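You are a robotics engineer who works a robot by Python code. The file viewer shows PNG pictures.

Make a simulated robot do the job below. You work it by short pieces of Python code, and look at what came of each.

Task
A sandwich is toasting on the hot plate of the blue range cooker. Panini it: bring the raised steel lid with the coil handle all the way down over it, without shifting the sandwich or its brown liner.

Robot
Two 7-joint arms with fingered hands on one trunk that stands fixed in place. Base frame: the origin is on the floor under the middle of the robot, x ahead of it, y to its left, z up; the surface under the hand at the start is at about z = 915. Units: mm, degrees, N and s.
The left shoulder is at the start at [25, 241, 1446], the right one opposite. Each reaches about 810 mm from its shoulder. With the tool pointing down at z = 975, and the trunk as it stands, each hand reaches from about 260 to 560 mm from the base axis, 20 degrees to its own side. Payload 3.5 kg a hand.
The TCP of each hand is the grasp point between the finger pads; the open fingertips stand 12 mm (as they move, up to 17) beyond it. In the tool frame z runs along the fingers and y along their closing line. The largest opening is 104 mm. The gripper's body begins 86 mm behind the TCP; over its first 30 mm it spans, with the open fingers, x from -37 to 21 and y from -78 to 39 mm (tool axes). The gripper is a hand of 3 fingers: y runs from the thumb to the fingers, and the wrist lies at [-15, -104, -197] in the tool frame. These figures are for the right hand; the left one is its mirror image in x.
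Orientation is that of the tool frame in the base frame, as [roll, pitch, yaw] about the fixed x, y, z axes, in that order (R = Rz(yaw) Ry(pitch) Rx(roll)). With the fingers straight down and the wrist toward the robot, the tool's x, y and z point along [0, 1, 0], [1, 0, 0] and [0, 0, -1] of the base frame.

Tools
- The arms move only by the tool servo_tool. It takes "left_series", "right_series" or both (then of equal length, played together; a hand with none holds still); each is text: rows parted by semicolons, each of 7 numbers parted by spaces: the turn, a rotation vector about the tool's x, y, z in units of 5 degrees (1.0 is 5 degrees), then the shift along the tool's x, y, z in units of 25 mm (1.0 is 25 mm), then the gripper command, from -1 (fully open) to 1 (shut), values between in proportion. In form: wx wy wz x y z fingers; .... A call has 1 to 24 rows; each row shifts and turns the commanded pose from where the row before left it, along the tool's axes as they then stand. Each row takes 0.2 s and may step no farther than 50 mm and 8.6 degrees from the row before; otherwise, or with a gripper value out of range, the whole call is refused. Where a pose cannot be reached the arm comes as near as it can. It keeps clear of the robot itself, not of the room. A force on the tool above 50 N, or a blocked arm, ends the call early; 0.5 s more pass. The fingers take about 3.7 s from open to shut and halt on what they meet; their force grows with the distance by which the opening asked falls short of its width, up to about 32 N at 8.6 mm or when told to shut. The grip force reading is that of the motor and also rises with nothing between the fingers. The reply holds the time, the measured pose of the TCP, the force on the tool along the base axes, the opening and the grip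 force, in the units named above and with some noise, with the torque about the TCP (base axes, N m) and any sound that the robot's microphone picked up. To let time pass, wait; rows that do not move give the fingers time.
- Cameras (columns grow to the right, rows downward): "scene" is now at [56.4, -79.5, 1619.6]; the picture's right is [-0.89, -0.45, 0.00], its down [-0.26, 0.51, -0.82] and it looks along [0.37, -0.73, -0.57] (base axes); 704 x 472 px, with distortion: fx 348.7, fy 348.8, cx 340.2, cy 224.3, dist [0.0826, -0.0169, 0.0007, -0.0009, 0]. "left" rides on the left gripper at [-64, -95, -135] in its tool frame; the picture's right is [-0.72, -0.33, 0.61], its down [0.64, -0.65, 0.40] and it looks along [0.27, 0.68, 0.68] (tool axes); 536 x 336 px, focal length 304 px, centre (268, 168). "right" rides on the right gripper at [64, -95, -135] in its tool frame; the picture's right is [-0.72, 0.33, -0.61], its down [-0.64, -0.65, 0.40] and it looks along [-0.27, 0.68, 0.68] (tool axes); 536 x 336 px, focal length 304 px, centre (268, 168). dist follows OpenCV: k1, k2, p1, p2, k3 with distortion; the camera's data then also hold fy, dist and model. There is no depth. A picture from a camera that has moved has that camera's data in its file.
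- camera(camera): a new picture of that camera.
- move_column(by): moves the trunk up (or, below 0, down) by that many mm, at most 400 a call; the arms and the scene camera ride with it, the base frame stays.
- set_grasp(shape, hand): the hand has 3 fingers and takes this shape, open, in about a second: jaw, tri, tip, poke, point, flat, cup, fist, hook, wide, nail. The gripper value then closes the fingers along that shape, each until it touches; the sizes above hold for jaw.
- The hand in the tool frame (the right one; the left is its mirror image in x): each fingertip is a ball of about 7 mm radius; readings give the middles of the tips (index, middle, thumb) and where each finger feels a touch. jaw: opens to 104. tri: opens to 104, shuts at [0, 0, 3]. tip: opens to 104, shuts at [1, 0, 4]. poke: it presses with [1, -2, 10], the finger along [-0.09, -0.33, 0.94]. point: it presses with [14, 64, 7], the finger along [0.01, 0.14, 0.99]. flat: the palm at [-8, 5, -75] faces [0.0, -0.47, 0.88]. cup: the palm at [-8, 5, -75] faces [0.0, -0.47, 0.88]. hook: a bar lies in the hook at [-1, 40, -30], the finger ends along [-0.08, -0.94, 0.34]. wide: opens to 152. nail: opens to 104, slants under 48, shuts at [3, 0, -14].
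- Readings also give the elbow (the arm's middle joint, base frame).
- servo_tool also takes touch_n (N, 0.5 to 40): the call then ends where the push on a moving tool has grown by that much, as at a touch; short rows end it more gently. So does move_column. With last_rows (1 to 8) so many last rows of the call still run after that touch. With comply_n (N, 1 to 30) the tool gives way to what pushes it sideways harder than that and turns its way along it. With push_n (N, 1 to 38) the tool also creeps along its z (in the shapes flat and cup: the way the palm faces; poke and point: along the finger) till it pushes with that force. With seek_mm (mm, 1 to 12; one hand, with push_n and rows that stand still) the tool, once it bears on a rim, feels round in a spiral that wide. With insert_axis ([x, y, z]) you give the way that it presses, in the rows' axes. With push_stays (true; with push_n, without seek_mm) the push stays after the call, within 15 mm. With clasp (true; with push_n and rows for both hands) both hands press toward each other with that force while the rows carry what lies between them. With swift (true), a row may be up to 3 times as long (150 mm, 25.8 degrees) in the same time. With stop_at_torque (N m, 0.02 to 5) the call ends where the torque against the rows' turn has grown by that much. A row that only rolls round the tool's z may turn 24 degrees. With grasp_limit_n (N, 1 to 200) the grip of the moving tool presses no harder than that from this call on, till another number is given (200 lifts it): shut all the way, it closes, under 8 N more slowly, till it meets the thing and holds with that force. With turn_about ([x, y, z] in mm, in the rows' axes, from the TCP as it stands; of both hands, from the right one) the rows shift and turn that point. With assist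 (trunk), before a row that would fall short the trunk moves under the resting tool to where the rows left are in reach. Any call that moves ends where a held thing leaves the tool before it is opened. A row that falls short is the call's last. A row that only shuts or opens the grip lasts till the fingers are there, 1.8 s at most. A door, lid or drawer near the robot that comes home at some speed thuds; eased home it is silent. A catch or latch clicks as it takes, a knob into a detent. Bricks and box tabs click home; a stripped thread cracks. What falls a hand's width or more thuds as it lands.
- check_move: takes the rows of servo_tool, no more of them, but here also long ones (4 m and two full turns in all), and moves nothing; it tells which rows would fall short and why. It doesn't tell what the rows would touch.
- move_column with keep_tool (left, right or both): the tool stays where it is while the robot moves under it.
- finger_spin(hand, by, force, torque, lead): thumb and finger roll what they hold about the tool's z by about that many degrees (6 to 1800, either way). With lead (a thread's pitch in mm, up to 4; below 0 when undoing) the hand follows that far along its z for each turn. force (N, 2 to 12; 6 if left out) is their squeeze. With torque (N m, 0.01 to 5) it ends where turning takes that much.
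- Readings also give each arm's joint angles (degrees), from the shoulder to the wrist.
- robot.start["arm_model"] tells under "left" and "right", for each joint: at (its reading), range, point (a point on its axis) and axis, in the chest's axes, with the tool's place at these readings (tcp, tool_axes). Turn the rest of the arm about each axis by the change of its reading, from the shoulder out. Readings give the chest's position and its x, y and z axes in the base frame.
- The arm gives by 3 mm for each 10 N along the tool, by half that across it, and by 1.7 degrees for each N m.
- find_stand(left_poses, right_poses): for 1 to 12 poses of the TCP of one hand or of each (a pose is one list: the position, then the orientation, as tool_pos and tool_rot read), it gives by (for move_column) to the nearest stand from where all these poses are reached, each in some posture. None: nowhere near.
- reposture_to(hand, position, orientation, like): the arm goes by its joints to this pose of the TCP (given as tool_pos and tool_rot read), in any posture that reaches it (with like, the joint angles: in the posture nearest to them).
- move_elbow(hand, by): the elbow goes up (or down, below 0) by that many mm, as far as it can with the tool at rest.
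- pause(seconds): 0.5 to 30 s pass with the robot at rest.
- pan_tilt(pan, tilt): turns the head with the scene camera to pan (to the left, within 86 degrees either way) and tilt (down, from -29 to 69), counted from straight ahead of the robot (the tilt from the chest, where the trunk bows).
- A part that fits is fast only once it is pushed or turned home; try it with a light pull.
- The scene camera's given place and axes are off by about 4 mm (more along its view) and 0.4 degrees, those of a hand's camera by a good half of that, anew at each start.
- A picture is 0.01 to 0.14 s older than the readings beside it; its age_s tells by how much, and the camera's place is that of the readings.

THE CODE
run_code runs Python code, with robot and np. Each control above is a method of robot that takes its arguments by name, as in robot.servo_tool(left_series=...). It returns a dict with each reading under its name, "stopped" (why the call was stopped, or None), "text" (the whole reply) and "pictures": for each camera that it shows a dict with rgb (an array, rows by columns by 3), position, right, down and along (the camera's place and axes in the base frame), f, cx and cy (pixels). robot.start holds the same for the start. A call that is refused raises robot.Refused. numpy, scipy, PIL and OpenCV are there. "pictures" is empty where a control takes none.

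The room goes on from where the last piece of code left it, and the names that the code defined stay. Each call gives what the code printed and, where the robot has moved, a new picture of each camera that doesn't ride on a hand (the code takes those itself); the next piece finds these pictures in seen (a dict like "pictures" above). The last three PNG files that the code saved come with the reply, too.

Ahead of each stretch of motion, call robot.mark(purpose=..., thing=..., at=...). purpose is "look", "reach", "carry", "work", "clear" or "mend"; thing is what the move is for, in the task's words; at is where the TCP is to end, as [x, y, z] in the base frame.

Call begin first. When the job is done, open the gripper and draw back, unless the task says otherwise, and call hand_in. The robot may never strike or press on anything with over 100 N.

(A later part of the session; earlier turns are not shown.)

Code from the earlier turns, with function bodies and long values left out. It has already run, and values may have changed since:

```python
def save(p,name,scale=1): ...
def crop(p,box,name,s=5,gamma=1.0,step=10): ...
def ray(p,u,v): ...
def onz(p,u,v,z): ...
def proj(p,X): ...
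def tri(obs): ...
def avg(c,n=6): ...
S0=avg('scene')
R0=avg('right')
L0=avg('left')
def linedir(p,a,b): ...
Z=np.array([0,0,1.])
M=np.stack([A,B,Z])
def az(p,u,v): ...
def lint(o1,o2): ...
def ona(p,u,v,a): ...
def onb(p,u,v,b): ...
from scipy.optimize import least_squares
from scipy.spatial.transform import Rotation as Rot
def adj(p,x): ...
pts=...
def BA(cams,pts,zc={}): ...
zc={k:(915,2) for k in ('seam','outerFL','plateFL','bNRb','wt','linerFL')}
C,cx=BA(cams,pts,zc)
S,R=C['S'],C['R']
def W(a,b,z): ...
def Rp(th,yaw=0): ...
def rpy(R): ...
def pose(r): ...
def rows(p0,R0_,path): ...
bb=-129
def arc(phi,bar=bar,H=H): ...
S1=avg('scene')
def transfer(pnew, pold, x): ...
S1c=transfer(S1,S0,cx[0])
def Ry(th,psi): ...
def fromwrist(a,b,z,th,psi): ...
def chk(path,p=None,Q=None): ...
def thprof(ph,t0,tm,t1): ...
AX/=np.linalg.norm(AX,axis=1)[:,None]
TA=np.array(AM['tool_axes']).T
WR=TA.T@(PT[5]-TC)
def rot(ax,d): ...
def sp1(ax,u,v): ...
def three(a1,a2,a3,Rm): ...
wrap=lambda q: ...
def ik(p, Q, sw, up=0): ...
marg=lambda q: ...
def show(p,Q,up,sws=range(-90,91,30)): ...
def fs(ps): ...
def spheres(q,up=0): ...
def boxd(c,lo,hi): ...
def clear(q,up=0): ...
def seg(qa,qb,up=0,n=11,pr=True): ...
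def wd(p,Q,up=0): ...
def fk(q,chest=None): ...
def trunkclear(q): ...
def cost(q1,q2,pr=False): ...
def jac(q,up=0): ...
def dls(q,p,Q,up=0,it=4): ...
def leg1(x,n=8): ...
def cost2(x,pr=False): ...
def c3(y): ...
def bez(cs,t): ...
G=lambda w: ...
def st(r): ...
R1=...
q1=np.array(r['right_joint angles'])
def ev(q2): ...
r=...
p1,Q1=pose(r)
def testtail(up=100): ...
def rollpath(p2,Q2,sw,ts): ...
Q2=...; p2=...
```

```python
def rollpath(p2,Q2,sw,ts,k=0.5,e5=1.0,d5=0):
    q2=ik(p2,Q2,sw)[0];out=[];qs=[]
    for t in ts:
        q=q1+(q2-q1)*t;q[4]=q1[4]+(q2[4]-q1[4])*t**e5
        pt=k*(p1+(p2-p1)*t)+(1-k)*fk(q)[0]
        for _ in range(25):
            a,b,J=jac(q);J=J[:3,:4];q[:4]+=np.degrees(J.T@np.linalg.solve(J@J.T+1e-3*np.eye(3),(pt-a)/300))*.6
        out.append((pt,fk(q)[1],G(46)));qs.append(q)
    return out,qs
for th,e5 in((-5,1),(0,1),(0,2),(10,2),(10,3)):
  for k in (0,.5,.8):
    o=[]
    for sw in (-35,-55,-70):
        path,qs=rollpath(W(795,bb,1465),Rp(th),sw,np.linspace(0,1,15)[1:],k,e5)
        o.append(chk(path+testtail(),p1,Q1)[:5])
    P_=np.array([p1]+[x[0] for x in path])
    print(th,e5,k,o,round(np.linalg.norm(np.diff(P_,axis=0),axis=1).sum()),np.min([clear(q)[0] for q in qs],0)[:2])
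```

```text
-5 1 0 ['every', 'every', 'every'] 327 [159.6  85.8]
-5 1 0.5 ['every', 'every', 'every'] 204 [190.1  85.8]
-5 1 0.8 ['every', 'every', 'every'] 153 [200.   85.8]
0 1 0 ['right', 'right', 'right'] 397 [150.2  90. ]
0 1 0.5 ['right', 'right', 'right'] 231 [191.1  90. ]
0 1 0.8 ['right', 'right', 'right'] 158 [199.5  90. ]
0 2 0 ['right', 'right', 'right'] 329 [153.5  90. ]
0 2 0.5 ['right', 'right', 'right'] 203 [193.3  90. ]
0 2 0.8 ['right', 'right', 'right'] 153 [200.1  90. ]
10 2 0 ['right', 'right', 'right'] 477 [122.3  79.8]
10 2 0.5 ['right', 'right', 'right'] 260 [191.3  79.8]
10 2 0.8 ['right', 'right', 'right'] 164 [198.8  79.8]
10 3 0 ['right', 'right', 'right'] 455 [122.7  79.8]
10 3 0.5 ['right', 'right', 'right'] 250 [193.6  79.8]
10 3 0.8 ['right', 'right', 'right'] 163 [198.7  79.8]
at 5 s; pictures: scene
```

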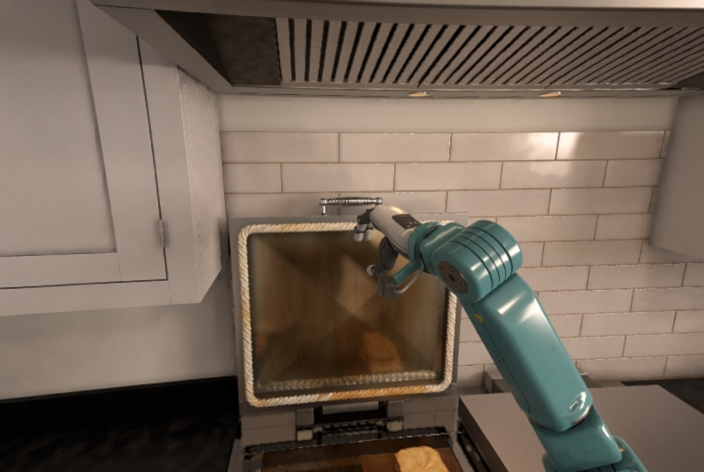

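```python
FA=TA.T@AX[6]
def probe(p,Q,sgn,n=10,stp=25):
    w=p+Q@WR;out=[]
    for i in range(1,n+1):
        Qn=Q@rot(FA,sgn*stp*i);out.append((w-Qn@WR,Qn,0))
    return out
for th in (-15,-10,-7,-5,-3,0):
  for k in (.5,.8):
    path,qs=rollpath(W(795,bb,1465),Rp(th),-55,np.linspace(0,1,15)[1:],k)
    print(th,k,chk(path+testtail(),p1,Q1)[:90],'|',chk(path+probe(*path[-1][:2],1),p1,Q1)[:95])
    path,qs=rollpath(W(795,bb,1465),Rp(th),-55,np.linspace(0,1,21)[1:],k);tt=testtail()
    print('    20 rows',chk(path+[tt[0],tt[1],tt[3],tt[7]],p1,Q1)[:100])
```

```text
-15 0.5 every row is in reach | right hand would fall short: row 24 (row 24: joint 7 at its end (1 is at the shoulder); short b
    20 rows every row is in reach
-15 0.8 every row is in reach | right hand would fall short: row 24 (row 24: joint 7 at its end (1 is at the shoulder); short b
    20 rows every row is in reach
-10 0.5 every row is in reach | right hand would fall short: row 24 (row 24: joint 7 at its end (1 is at the shoulder); short b
    20 rows every row is in reach
-10 0.8 every row is in reach | right hand would fall short: row 24 (row 24: joint 7 at its end (1 is at the shoulder); short b
    20 rows every row is in reach
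-7 0.5 every row is in reach | right hand would fall short: row 24 (row 24: joint 7 at its end (1 is at the shoulder); short b
    20 rows every row is in reach
-7 0.8 every row is in reach | right hand would fall short: row 24 (row 24: joint 7 at its end (1 is at the shoulder); short b
    20 rows every row is in reach
-5 0.5 every row is in reach | right hand would fall short: row 24 (row 24: joint 7 at its end (1 is at the shoulder); short b
    20 rows every row is in reach
-5 0.8 every row is in reach | right hand would fall short: row 24 (row 24: joint 7 at its end (1 is at the shoulder); short b
    20 rows every row is in reach
-3 0.5 every row is in reach | every row is in reach
    20 rows every row is in reach
-3 0.8 every row is in reach | every row is in reach
    20 rows every row is in reach
0 0.5 right hand would fall short: row 16, 17, 21, 22, 23, 24 (row 16: joint 5 at its end (1 is  | right hand would fall short: row 21, 22, 23, 24 (row 21: joint 5, 7 at its end (1 is at the sho
    20 rows right hand would fall short: row 22, 23, 24 (row 22: joint 5 at its end (1 is at the shoulder); shor
0 0.8 right hand would fall short: row 16, 17, 21, 22, 23, 24 (row 16: joint 5 at its end (1 is  | right hand would fall short: row 21, 22, 23, 24 (row 21: joint 5, 7 at its end (1 is at the sho
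    20 rows right hand would fall short: row 22, 23, 24 (row 22: joint 5 at its end (1 is at the shoulder); shor
at 5 s; pictures: scene
```

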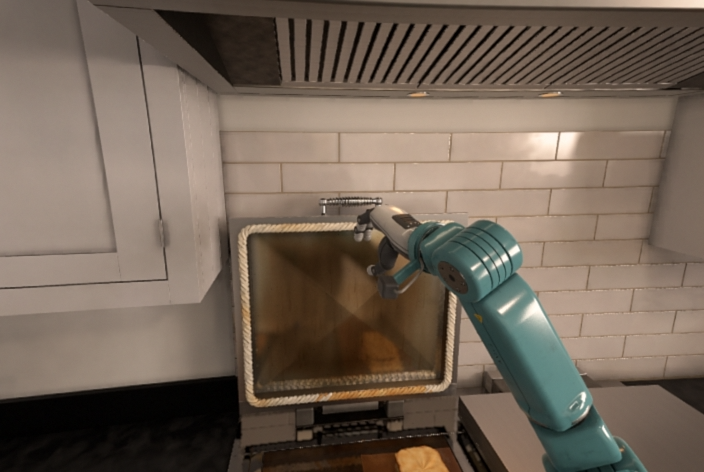

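```python
def ease(n,ra=3,rb=3):
    v=np.minimum(1,np.minimum((np.arange(n)+1)/(ra+1),(n-np.arange(n))/(rb+1)));return np.cumsum(v)/v.sum()
p2,Q2=W(795,bb,1465),Rp(-7)
path,qs=rollpath(p2,Q2,-55,ease(24,2,2),.8)
ok=chk(path,p1,Q1);print(ok,np.min([clear(q)[0] for q in qs],0))
if ok.startswith('every'):
    robot.mark(purpose='reach',thing='coil handle of the steel lid',at=list(map(float,p2)))
    r=robot.servo_tool(right_series=rows(p1,Q1,path),swift=True);st(r)
    R2=avg('right');save(R2,'a.png',2)
    print(chk(testtail(),*pose(r)))
```

```text
every row is in reach [195.   83.7 317.5 273.5]
stopped None t 10.3 TCP [ 793.4 -128.7 1464. ] th -6.9 x [0.003, 1.0, 0.003] 
 F [ 0.1 -0.6 -0.2] T [-0.01, -0.06, 0.03] w 46.8 0.1 
 q [35.5, 9.8, 52.2, 94.4, -68.8, 18.9, 55.0] elbow [ 365.6  -78.1 1218. ] chest [5.3, -0.6, 1446.8] [[5.7, 30.2, 4.7], [-11.5, 29.9, 2.6], [-0.6, -30.6, 3.0]]
  right joints allow a turn about the tool's z of [310.0, -340.0]
every row is in reach
at 10 s; pictures: scene, a.png
```

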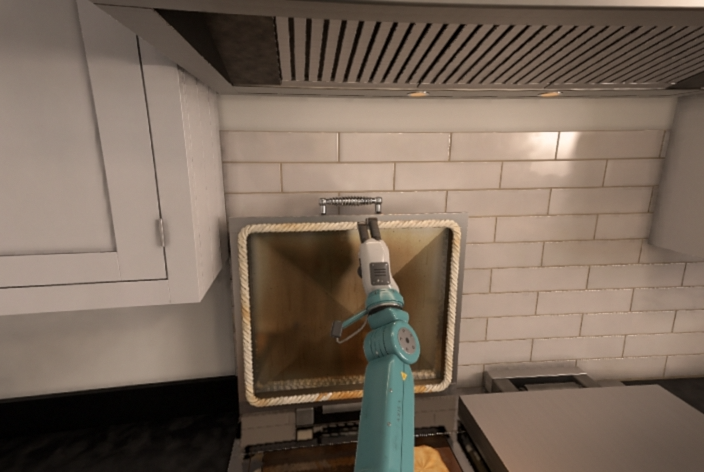

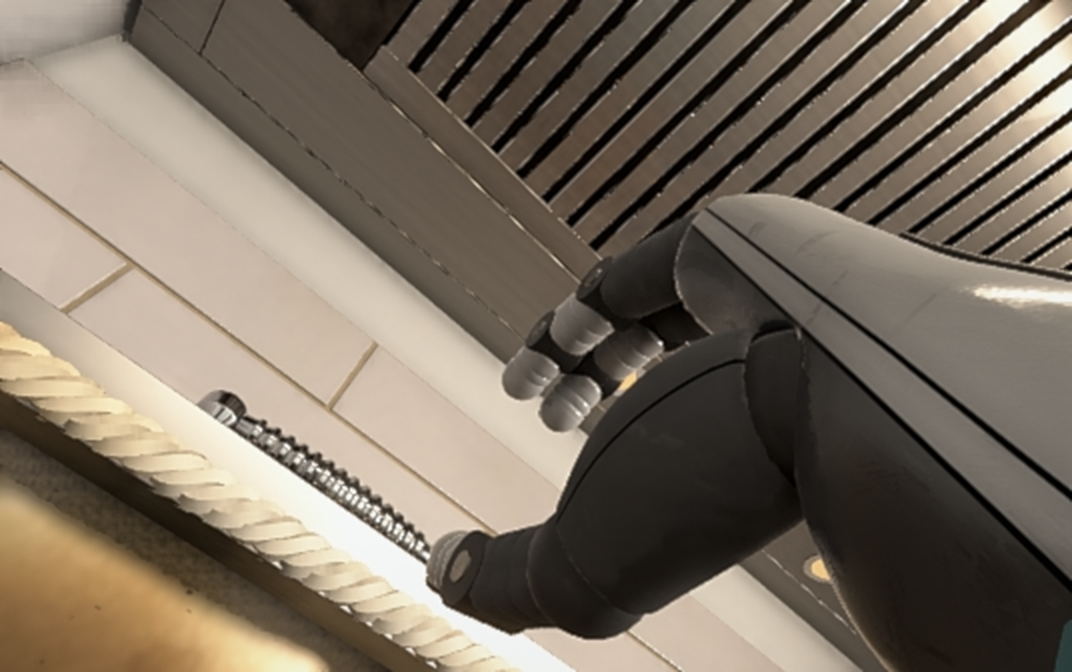

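```python
print('post L',[(M@x,e) for x,e in [tri([(R1,246,160.5),(R2,111,204),(S,228,24)])]])
pp,QQ=pose(r)
robot.mark(purpose='reach',thing='coil handle of the steel lid',at=list(map(float,pp+100*Z)))
r=robot.move_column(by=100);st(r);print(r['chest axes'],r['left_tool_pos'])
R3=avg('right');crop(R3,(0,0,536,336),'a.png',3,1,20)
```

```text
post L [(array([ 967.9,  -58. , 1523.8]), [np.float64(2.9731984884908877), np.float64(1.6849285086119292), np.float64(4.629374211744857)])]
stopped None t 12.2 TCP [ 794.6 -129.5 1563.2] th -6.8 x [0.003, 1.0, 0.002] 
 F [ 1.4  0.1 -0.2] T [0.01, -0.0, 0.02] w 46.8 0.1 
 q [27.8, 16.3, 43.8, 93.2, -31.9, 11.2, 25.9] elbow [ 365.8 -120.4 1305.7] chest [0.8, -0.9, 1548.1] [[5.7, 30.2, 4.7], [-11.5, 29.9, 2.6], [-0.6, -30.6, 3.0]]
[[1.0, 0.0, -0.0028], [0.0, 1.0, 0.0], [0.0028, 0.0, 1.0]] [345.0, -19.0, 1776.0]
at 12 s; pictures: scene, a.png
```

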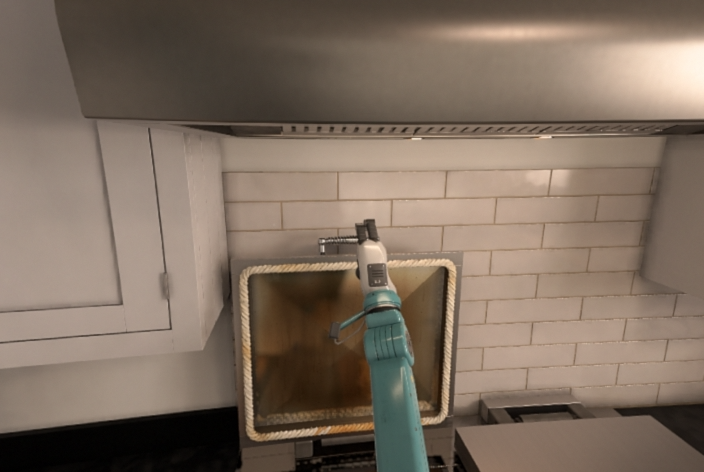

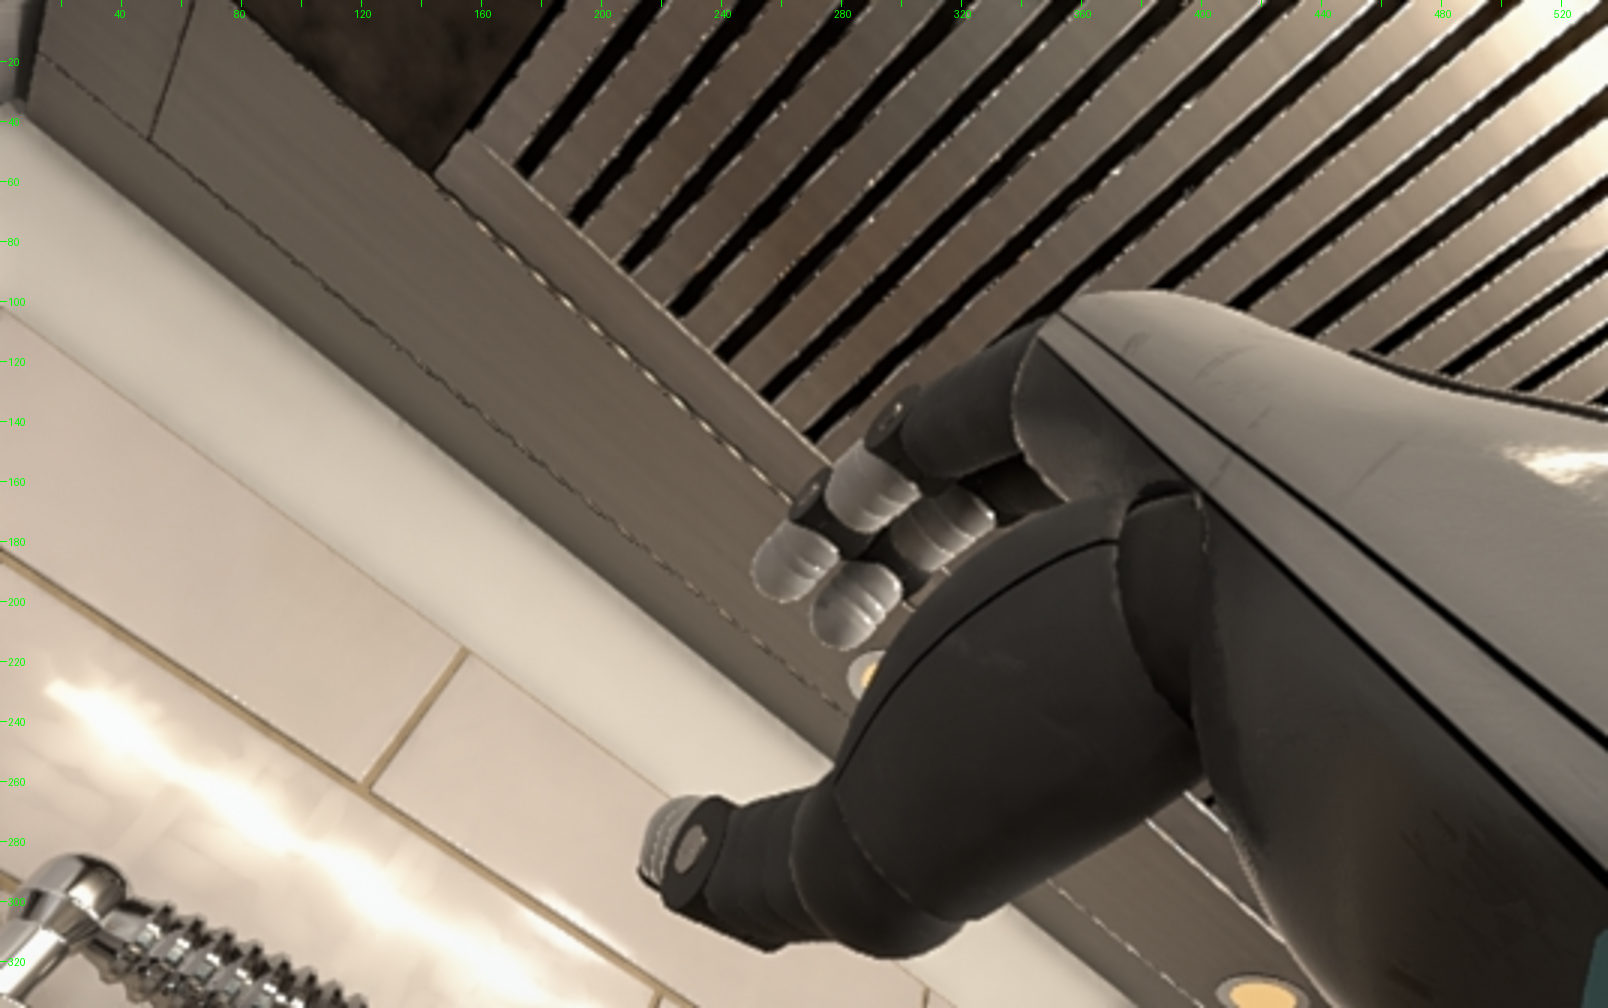

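```python
S2=avg('scene');S2c=transfer(S2,S0,cx[0])
CP=np.array(r['chest position']);CA=np.array(r['chest axes']).T
print([M@k['position'] for k in(R1,R2,R3)])
for obs in ([(R1,246,160.5),(R3,23,298.5)],[(R1,246,160.5),(R2,110,206),(R3,23,298.5)],[(R2,110,206),(R3,23,298.5)],[(R1,246,160.5),(R2,110,206),(R3,23,298.5),(S,228,24),(S2c,322,241.5)]):
    x,e=tri(obs);print(M@x,np.round(e,1))
print('lid corner',[(M@x,np.round(e,1)) for x,e in [tri([(R1,116.7,78),(S,108,45.5),(S1c,228.5,217),(S2c,230.5,258.5)])]])
print('edge',lint((R1,200,147.5),(R2,60,180)))
print('tile',[(M@x,np.round(e,1)) for x,e in [tri([(R2,187,171.5),(R3,154.5,216.5),(S1c,450,131.5)]),tri([(R2,165.5,204),(R3,121,262),(S1c,449.3,161)])]])
crop(R2,(70,170,230,300),'a.png',8)
crop(S2,(220,215,480,290),'b.png',6,.8)
crop(S2,(440,370,660,472),'c.png',7,.7)
```

```text
[array([ 480.7,  -93.1, 1502.1]), array([ 671.5,  -63.3, 1354.5]), array([ 673.5,  -64. , 1452.1])]
[ 982.9  -55.4 1522.9] [1.4 1.4]
[ 970.   -56.3 1521.4] [1.8 0.8 2. ]
[ 962.4  -57.1 1517.8] [0.1 0.1]
[ 968.2  -59.1 1521.8] [3.9 2.2 3.3 4.9 5. ]
lid corner [(array([ 916.9,  155.1, 1498.4]), array([5.8, 1.9, 1.5, 2.7]))]
edge (array([ 929. ,    5.9, 1492.7]), array([ 929. ,  -15.9, 1492.7]))
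tile [(array([ 880. , -165.1, 1620.1]), array([ 94.3,  81.5, 174.2])), (array([ 845. , -159.5, 1555.3]), array([ 96. ,  78.6, 171.3]))]
at 12 s; pictures: a.png, b.png, c.png
```

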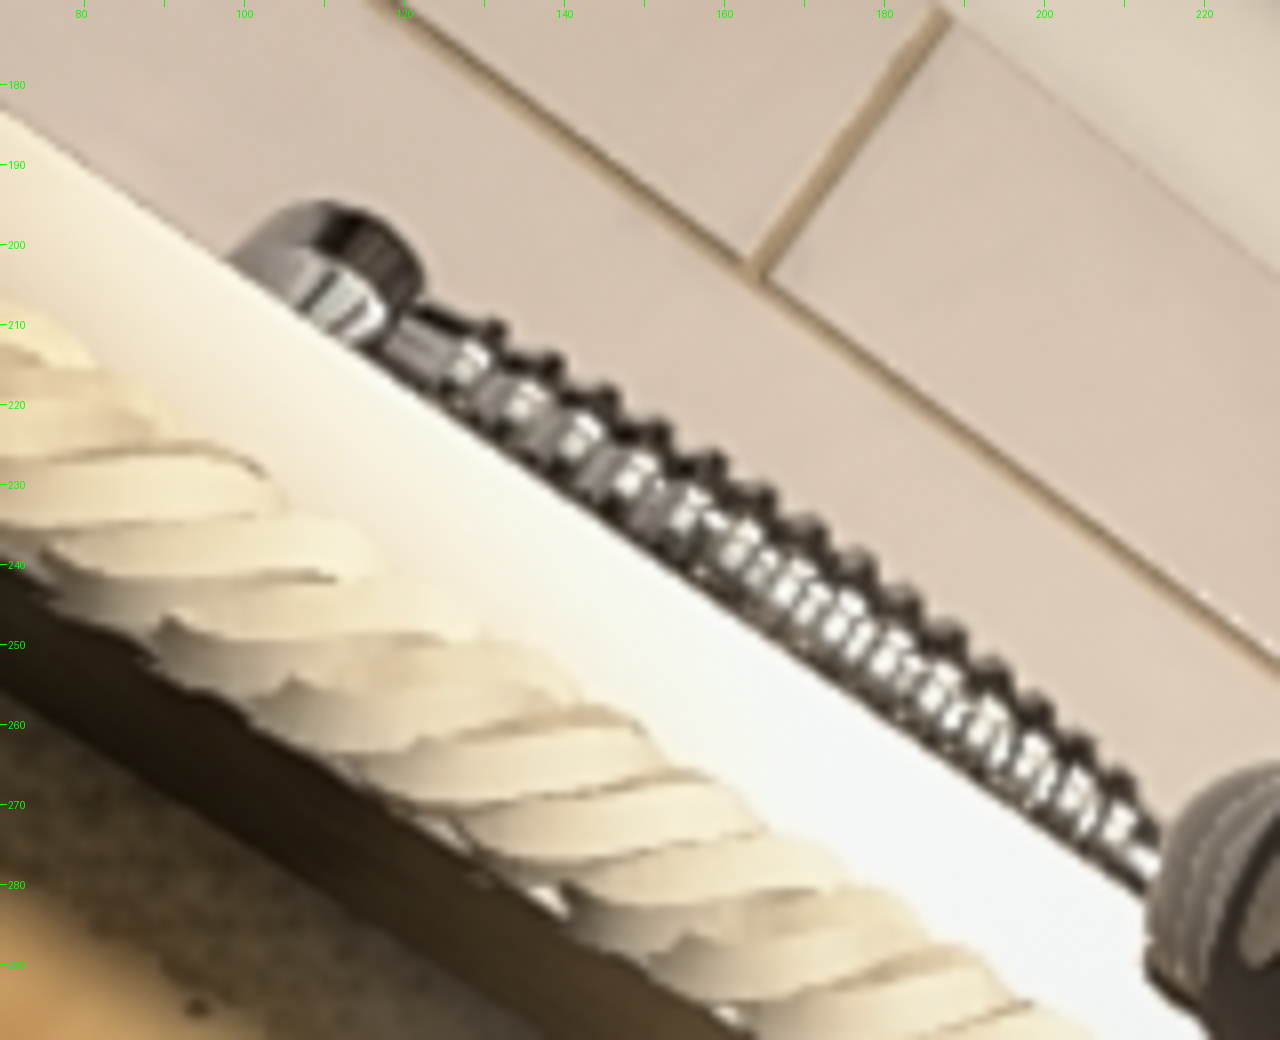

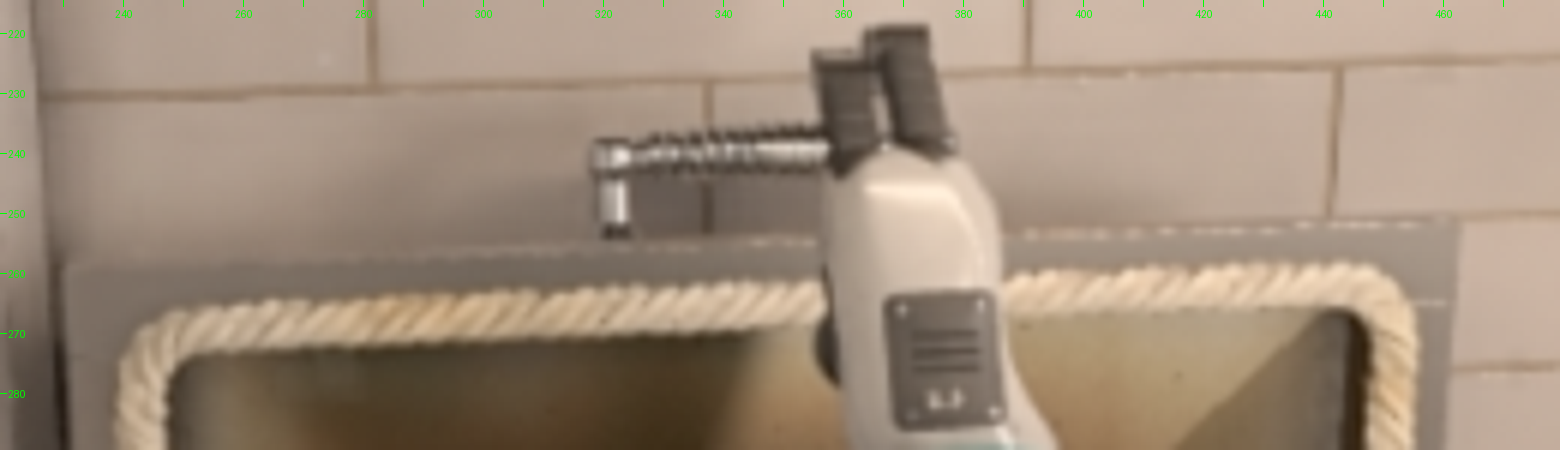

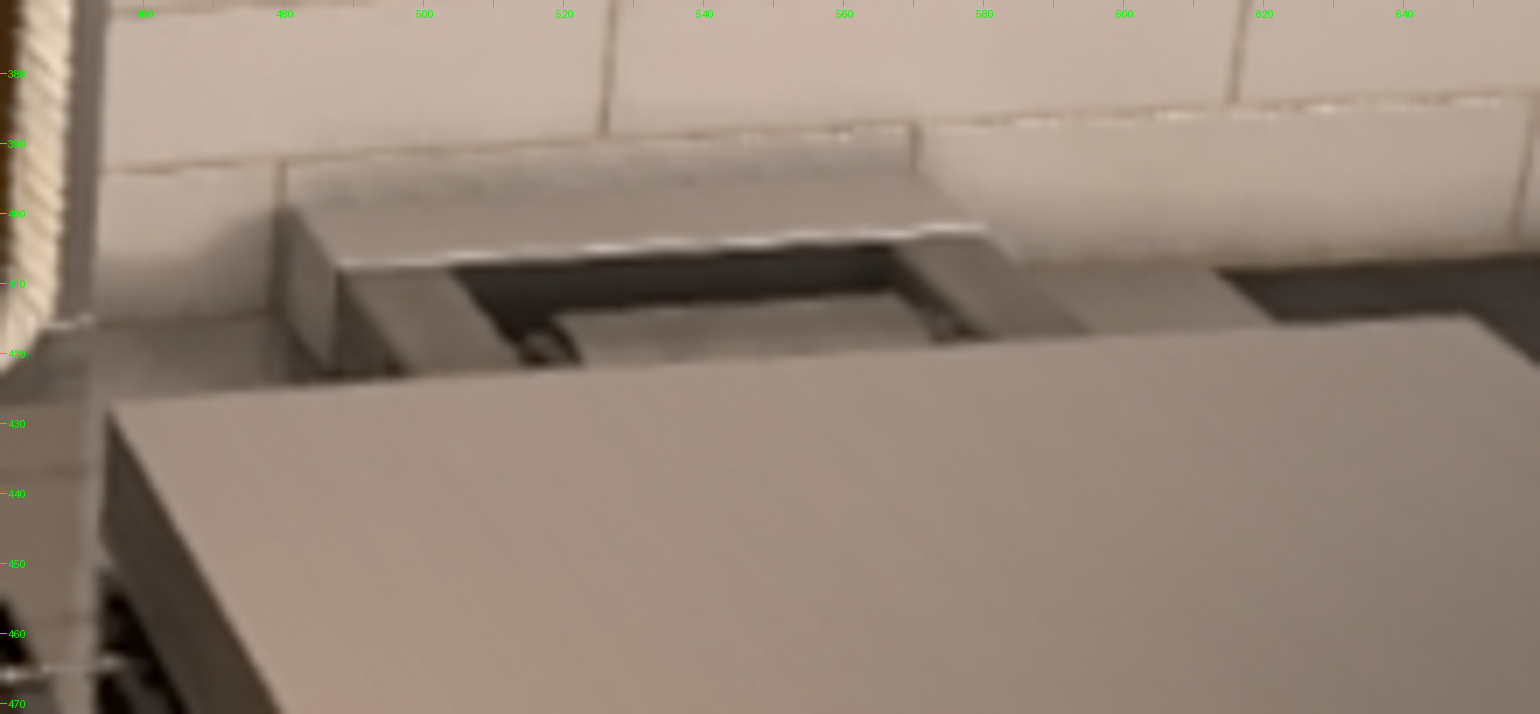

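```python
bar=np.array([962,1521.]);bb=-127;H=np.array([958,962.])
pp,QQ=pose(r);th0=42
pg=W(bar[0],bb,bar[1])-55*Rp(th0)[:,2]
path=[(W(*bez([M@pp,[870,bb,1578],M@pg],t)),Rp(-7+(th0+7)*t),G(46)) for t in ease(9,2,2)]
tail=[]
for ph in (0,8,16,24,32,40,48,56,64,72,80,85,90,91.5):
    q=arc(ph,bar,H);tail.append((W(q[0],bb,q[1]),Rp(thprof(ph,th0,19,47)),0))
ok=chk(path+tail,pp,QQ);print(ok,M@tail[-1][0])
if ok.startswith('every'):
    robot.mark(purpose='reach',thing='coil handle of the steel lid',at=list(map(float,pg)))
    r=robot.servo_tool(right_series=rows(pp,QQ,path));st(r)
    R4=avg('right');crop(R4,(0,0,536,336),'a.png',3,1,20)
```

```text
every row is in reach [ 399.1 -127.   951.4]
stopped None t 14.4 TCP [ 918.5 -126.3 1559. ] th 41.9 x [0.002, 1.0, 0.003] 
 F [ 1.6 -0.2 -0.4] T [0.01, -0.0, -0.01] w 46.8 0.2 
 q [55.9, 50.4, 3.5, 63.9, 4.4, -45.0, 19.3] elbow [ 474.  -198.4 1463.6] chest [0.7, -0.7, 1548.2] [[5.7, 30.2, 4.7], [-11.5, 29.9, 2.6], [-0.6, -30.6, 3.0]]
  right joints allow a turn about the tool's z of [70.0, -60.0]
at 14 s; pictures: scene, a.png
```

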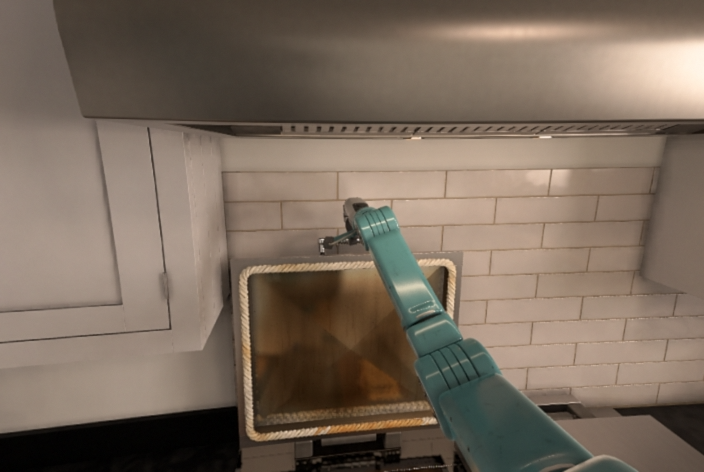

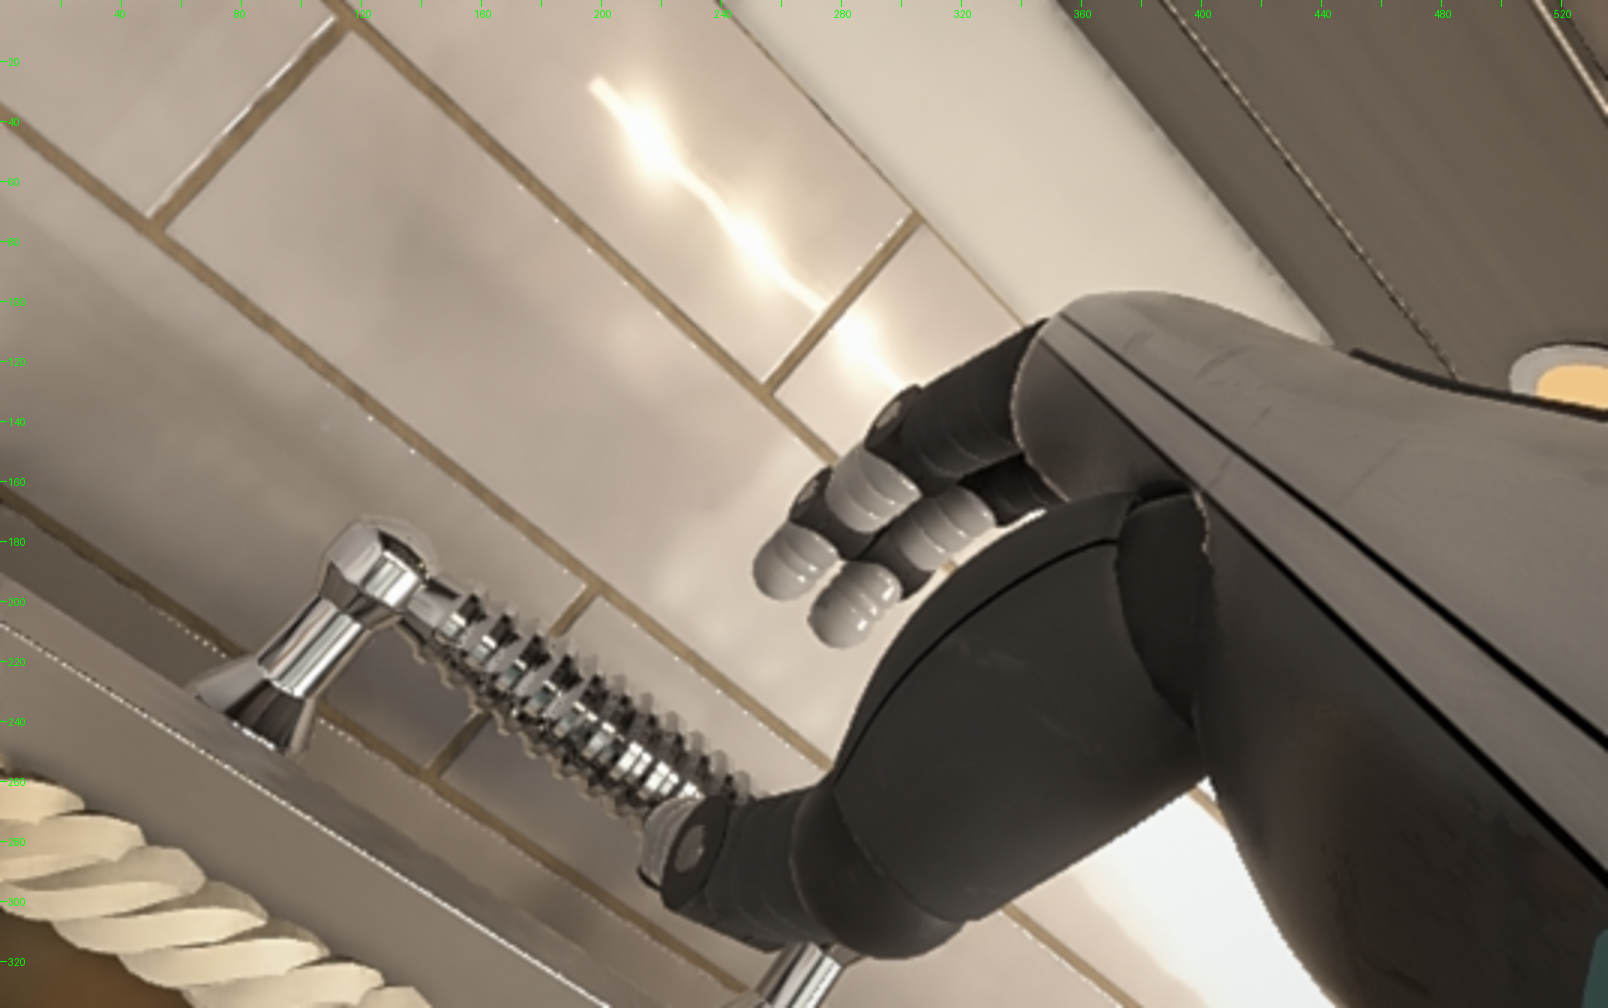

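```python
rr=robot.camera(camera='right');print([k for k in rr if k!='pictures'])
R4=avg('right');print(M@R4['position'])
crop(R4,(0,150,320,336),'a.png',5)
crop(R4,(0,0,330,180),'b.png',4)
crop(R3,(0,200,240,336),'c.png',6)
```

```text
['stopped', 'text', 'taken']
[ 757.   -61.2 1577.4]
at 14 s; pictures: a.png, b.png, c.png
```

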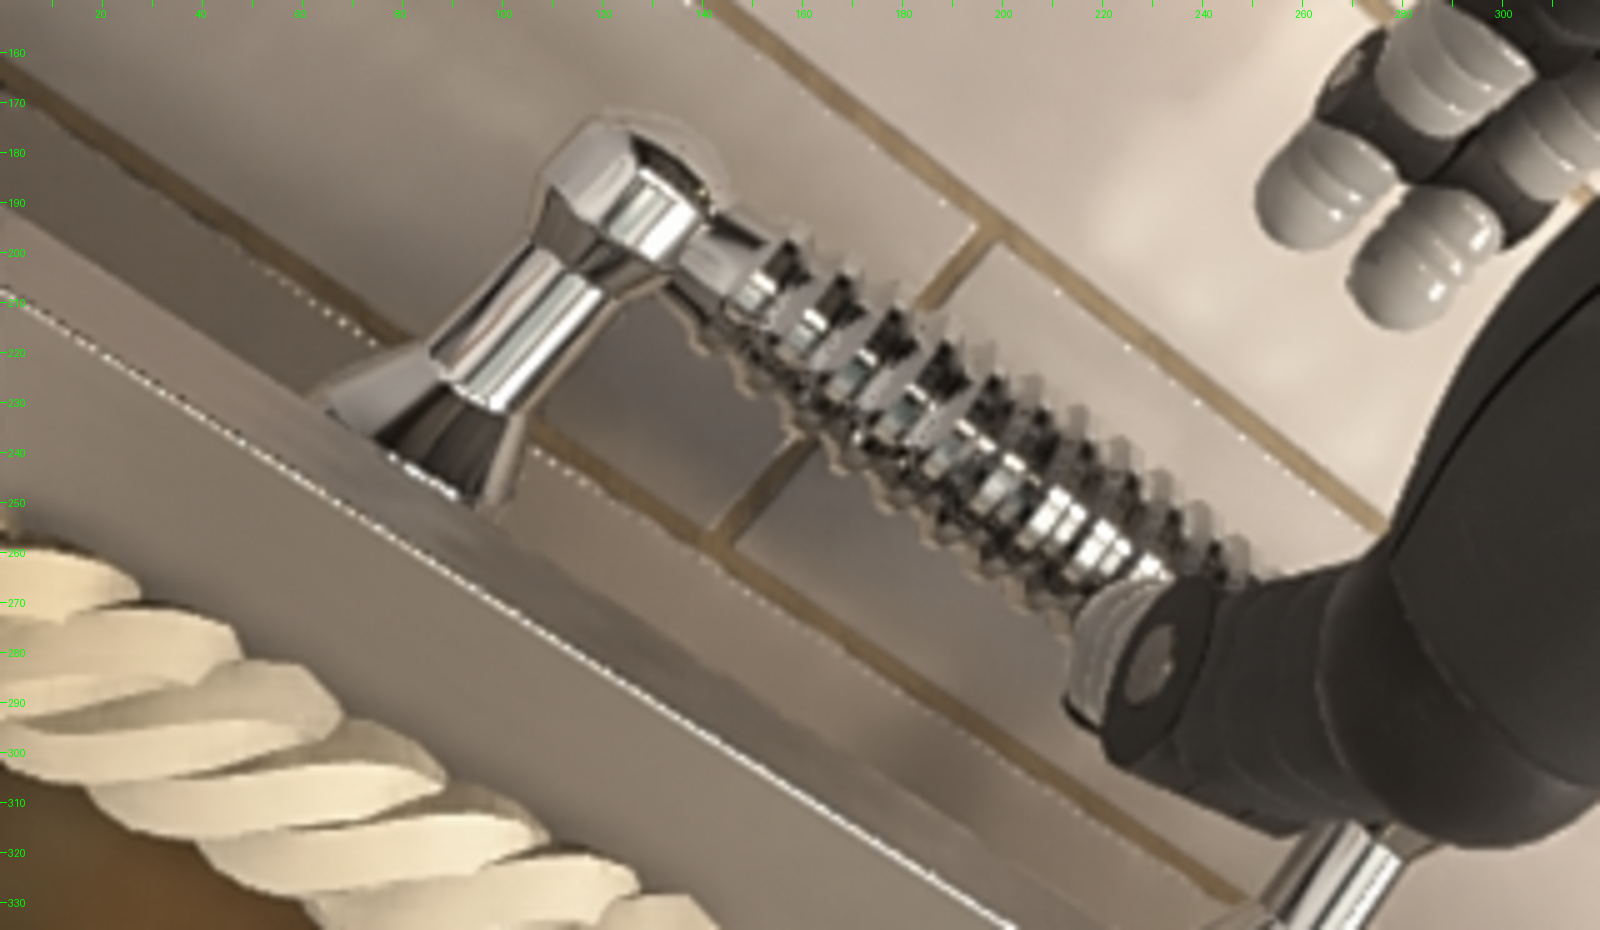

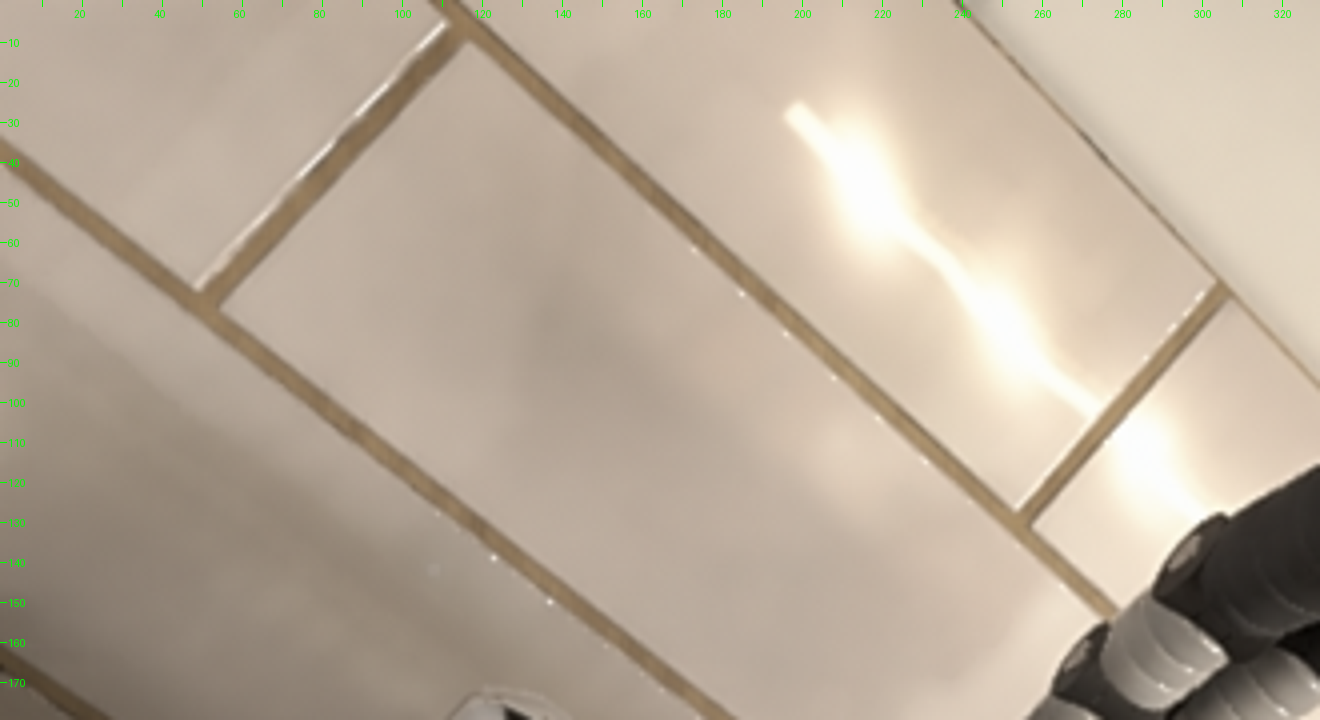

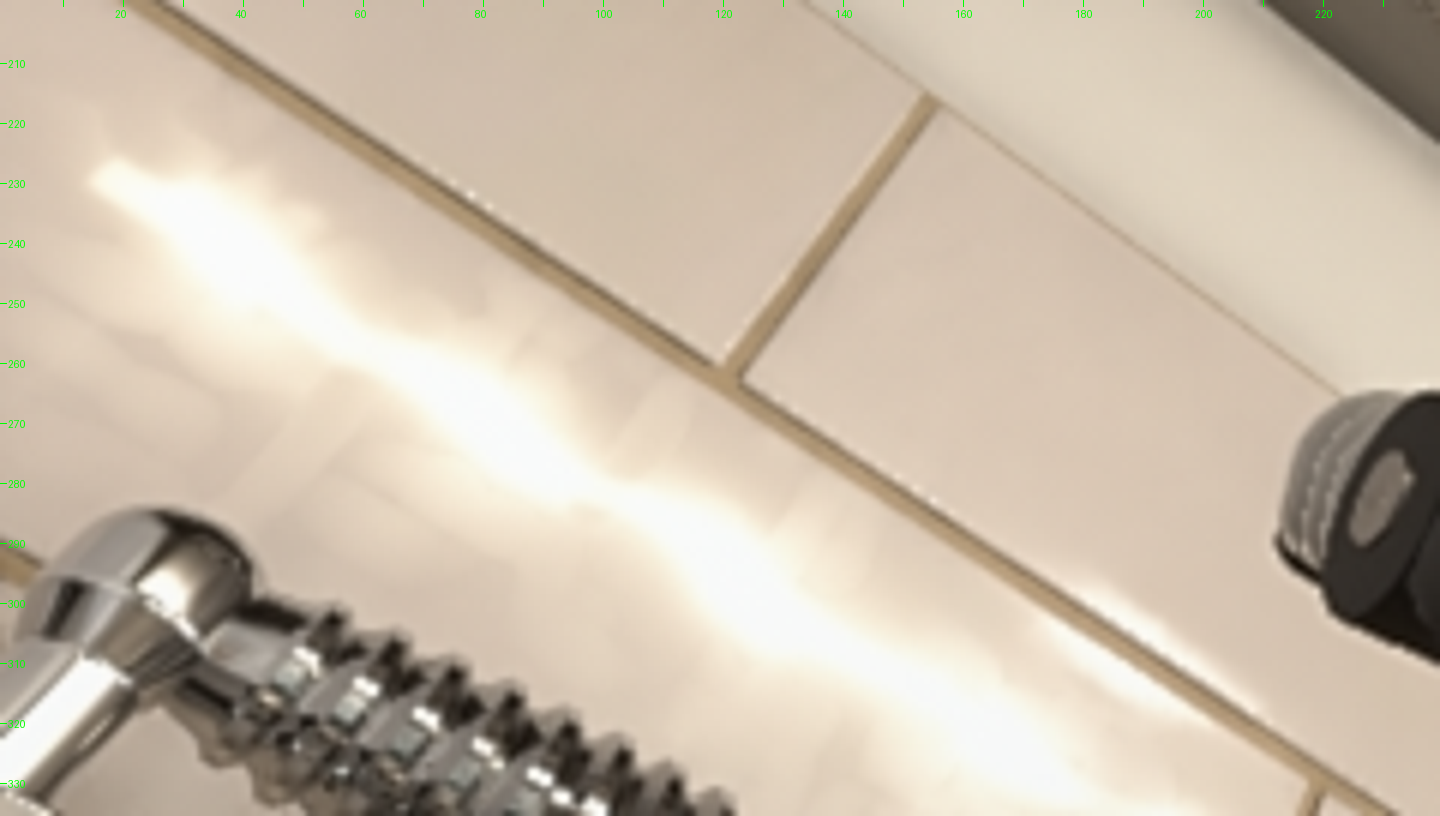

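```python
views={'S':S0,'R':R0,'L':L0,'S1':S1,'S2':S2,'R1':R1,'R2':R2,'R3':R3,'R4':R4}
pts2=dict(pts)
pts2.update({'postL':dict(R1=(246,160.5),R2=(110,205.5),R3=(23,299.5),R4=(123.5,189.5),S=(228,24),S1=(322.7,201),S2=(321.8,241)),
'T1':dict(R2=(187,171.5),R3=(154.5,216),R4=(305.5,71.5),S1=(338,131),S2=(338.5,172)),
'T2':dict(R2=(164,204),R3=(120.5,262.5),R4=(254,130.5),S1=(338.3,161),S2=(338.5,201)),
'T3':dict(R1=(236.5,92),R4=(114.5,5.5),S1=(280.5,161.5),R2=(65,132)),
'T4':dict(R1=(210.5,123),R4=(50.5,75.5),S1=(281.5,191.5),S2=(281.7,229.5),S=(173,12)),
'T5':dict(R4=(197.5,195),S1=(338.7,191),S2=(337.5,228),S=(248,12.3)),
'lidTL':dict(R1=(116.7,78),S=(107.5,45.5),S1=(228.5,217),S2=(230.5,258.5)),
'lidTR':dict(S=(395,36),S1=(466.7,212),S2=(462.7,251)),
'nbRL':dict(S=(382,219.7),S1=(458,395.3),S2=(454.5,427))})
def cadj(p,x,y):
    Rc=np.stack([p['right'],p['down'],p['along']],1);return adj(p,np.r_[Rc@x[:3],Rc@x[3:]]+y)
vk=list(views);pk=list(pts2);X0=np.array([tri([(views[c],*uv) for c,uv in pts2[k].items()])[0] for k in pk])
p4,Q4=pose(r);n0=18+6*len(vk)
def mk(x): return {c:cadj(views[c],x[6*'SRL'.index(c[0]):][:6],x[18+6*i:][:6]) for i,c in enumerate(vk)}
def res(x):
    cs=mk(x);X=x[n0:].reshape(-1,3);o=list(x[:18]/np.array([3,3,5,.3,.3,.3]+[1.7,1.7,2.5,.18,.18,.18]*2))+list(x[18:n0]/np.tile([.5]*3+[.08]*3,len(vk)))
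    for c in vk:
        ii=[i for i,k in enumerate(pk) if c in pts2[k]]
        o+=list(((proj(cs[c],X[ii])-np.array([pts2[pk[i]][c] for i in ii]))/.7).ravel())
    o+=[(X[pk.index(k)][2]-915)/3 for k in zc]
    o+=list(((proj(cs['R4'],[p4+Q4@np.array(f) for f in r['right_fingertips'][:2]])-[(260.5,189.5),(279,205.5)])/1.5).ravel())
    return o
s=least_squares(res,np.r_[np.zeros(n0),X0.ravel()],x_scale='jac');print(s.cost,np.round(s.x[:18],2).tolist())
CV=mk(s.x);xm=s.x[:18]
for k,Y in zip(pk,s.x[n0:].reshape(-1,3)): print(k,M@Y)
c4,c2,c3_=CV['R4'],CV['R2'],CV['R3']
print('tips',proj(c4,[p4+Q4@np.array(f) for f in r['right_fingertips']]))
print('lid edge',lint((c4,100,270.5),(c2,97,202)),lint((c4,200,334),(c2,212,281.5)))
print('bar',lint((c4,200,246),(c2,175,247)),lint((c4,152,209),(c3_,47,313)))
```

```text
29.63884799961219 [-2.29, 2.35, 6.5, -0.37, -0.03, -0.0, 3.35, -1.07, 3.76, -0.05, 0.04, -0.03, -0.09, 0.47, 1.62, -0.07, -0.05, 0.08]
cheese [625.3 274.2 987.4]
bNRb [520.6 221.  914.3]
bFRt [794.9 220.5 957.2]
bFLt [806.7 633.5 940.4]
bNLt [522.1 627.8 947. ]
lFR [785.9 359.6 954.8]
lNL [535.7 580.4 946.9]
seam [504.8 174.7 914.9]
wt [430.4 177.7 915.2]
plateFL [506.4  98.3 914.4]
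outerFL [472.4 128.  915. ]
linerFL [ 537.4 -137.6  915.9]
m1 [ 912.3  -38.  1020.8]
m2 [ 912.5  -71.7 1020.7]
h1 [919.9  16.6 987.2]
h2 [938.5  19.3 922. ]
h3 [938.4 -27.8 920.7]
h4 [924.8 -29.9 983.4]
postL [ 963.1  -59.8 1522.9]
T1 [1045.1 -110.1 1691.4]
T2 [1041.5 -109.8 1615.1]
T3 [1043.4   42.  1613.9]
T4 [1045.4   42.  1537.7]
T5 [1046.4 -110.3 1535.4]
lidTL [ 925.6  158.  1495.6]
lidTR [ 937.5 -423.2 1491.8]
nbRL [ 930.7 -429.1  978. ]
tips [[259.6 189.4]
 [281.1 205.4]
 [228.3 282.9]]
lid edge (array([ 921.2,  -78. , 1495.4]), array([ 921.2,  -51.4, 1495.4])) (array([ 920.4, -142.6, 1495.5]), array([ 920.4, -172.5, 1495.5]))
bar (array([ 958.1, -119.8, 1523.9]), array([ 958.1, -135.1, 1523.9])) (array([ 965. ,  -80.8, 1523. ]), array([ 965. ,  -79.3, 1523. ]))
at 14 s; pictures: none, as the robot has not moved
```

```python
S=CV['S'];R=CV['R']
for nm,uv in dict(covtop=(288,237),covbot=(288,244.5),coil=(290,256),coiltop=(290,251.5),coilbot=(290,260),lidlow=(220,253.3),lidlow2=(355,226.5),rod=(300,264),dash=(215,266),armtop=(247,246.5),armbot=(248,260.3),armrefl=(250,272)).items():
    print(nm,'z915',M@onz(S,*uv,915),[round(ona(S,*uv,a)[2]) for a in(917,940,955,970)])
for nm,uv in dict(cov=(245.5,270),coil=(236,275),lidlow=(236,225),rod=(221,259)).items():
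    print('R',nm,'z915',M@onz(R,*uv,915),[round(ona(R,*uv,a)[2]) for a in(917,940,955,970)])
s2=CV['S2']
for z in (970,980,990): print(z,[M@onz(s2,*uv,z) for uv in [(454.5,427),(649,414.5),(488,407.5),(580,402),(481.5,399.5),(545,413)]])
print('plate rear R',M@onz(R,211.5,224.5,915),'S',M@onz(S,213.5,284,915))
crop(S0,(230,222,345,285),'a.png',13,0.55)
crop(S1,(285,392,470,460),'b.png',8,0.55)
```

```text
covtop z915 [1021.4 -137.4  915. ] [994, 977, 965, 954]
covbot z915 [ 982.5 -129.7  915. ] [967, 949, 937, 925]
coil z915 [ 925.  -124.5  915. ] [922, 902, 890, 877]
coiltop z915 [ 946.2 -128.8  915. ] [939, 920, 908, 895]
coilbot z915 [ 906.8 -120.8  915. ] [906, 886, 873, 860]
lidlow z915 [1006.    75.7  915. ] [984, 966, 954, 943]
lidlow2 z915 [1007.6 -367.   915. ] [985, 967, 956, 944]
rod z915 [ 879.6 -145.3  915. ] [881, 861, 847, 834]
dash z915 [950.8  92.  915. ] [943, 924, 912, 899]
armtop z915 [1013.5   -5.5  915. ] [989, 971, 960, 948]
armbot z915 [945.6  -1.4 915. ] [939, 920, 907, 895]
armrefl z915 [892.   -1.4 915. ] [893, 873, 859, 846]
R cov z915 [967.5 -82.7 915. ] [985, 953, 932, 912]
R coil z915 [923.5 -89.6 915. ] [925, 890, 868, 846]
R lidlow z915 [975.7  82.  915. ] [996, 964, 944, 923]
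R rod z915 [879.5 -25.  915. ] [855, 818, 794, 770]
970 [array([ 940., -433.,  970.]), array([  940.7, -1026.3,   970. ]), array([1002.5, -568.6,  970. ]), array([1002.5, -865.6,  970. ]), array([1036.6, -566.7,  970. ]), array([ 967.8, -725.8,  970. ])]
980 [array([ 929.4, -427.5,  980. ]), array([  930. , -1013.3,   980. ]), array([ 991.1, -561.3,  980. ]), array([ 991.1, -854.6,  980. ]), array([1024.8, -559.5,  980. ]), array([ 956.9, -716.5,  980. ])]
990 [array([ 918.8, -422. ,  990. ]), array([  919.4, -1000.2,   990. ]), array([ 979.7, -554.1,  990. ]), array([ 979.7, -843.6,  990. ]), array([1012.9, -552.3,  990. ]), array([ 945.9, -707.3,  990. ])]
plate rear R [873.5  98.  915. ] S [875.6  98.2 915. ]
at 14 s; pictures: a.png, b.png
```

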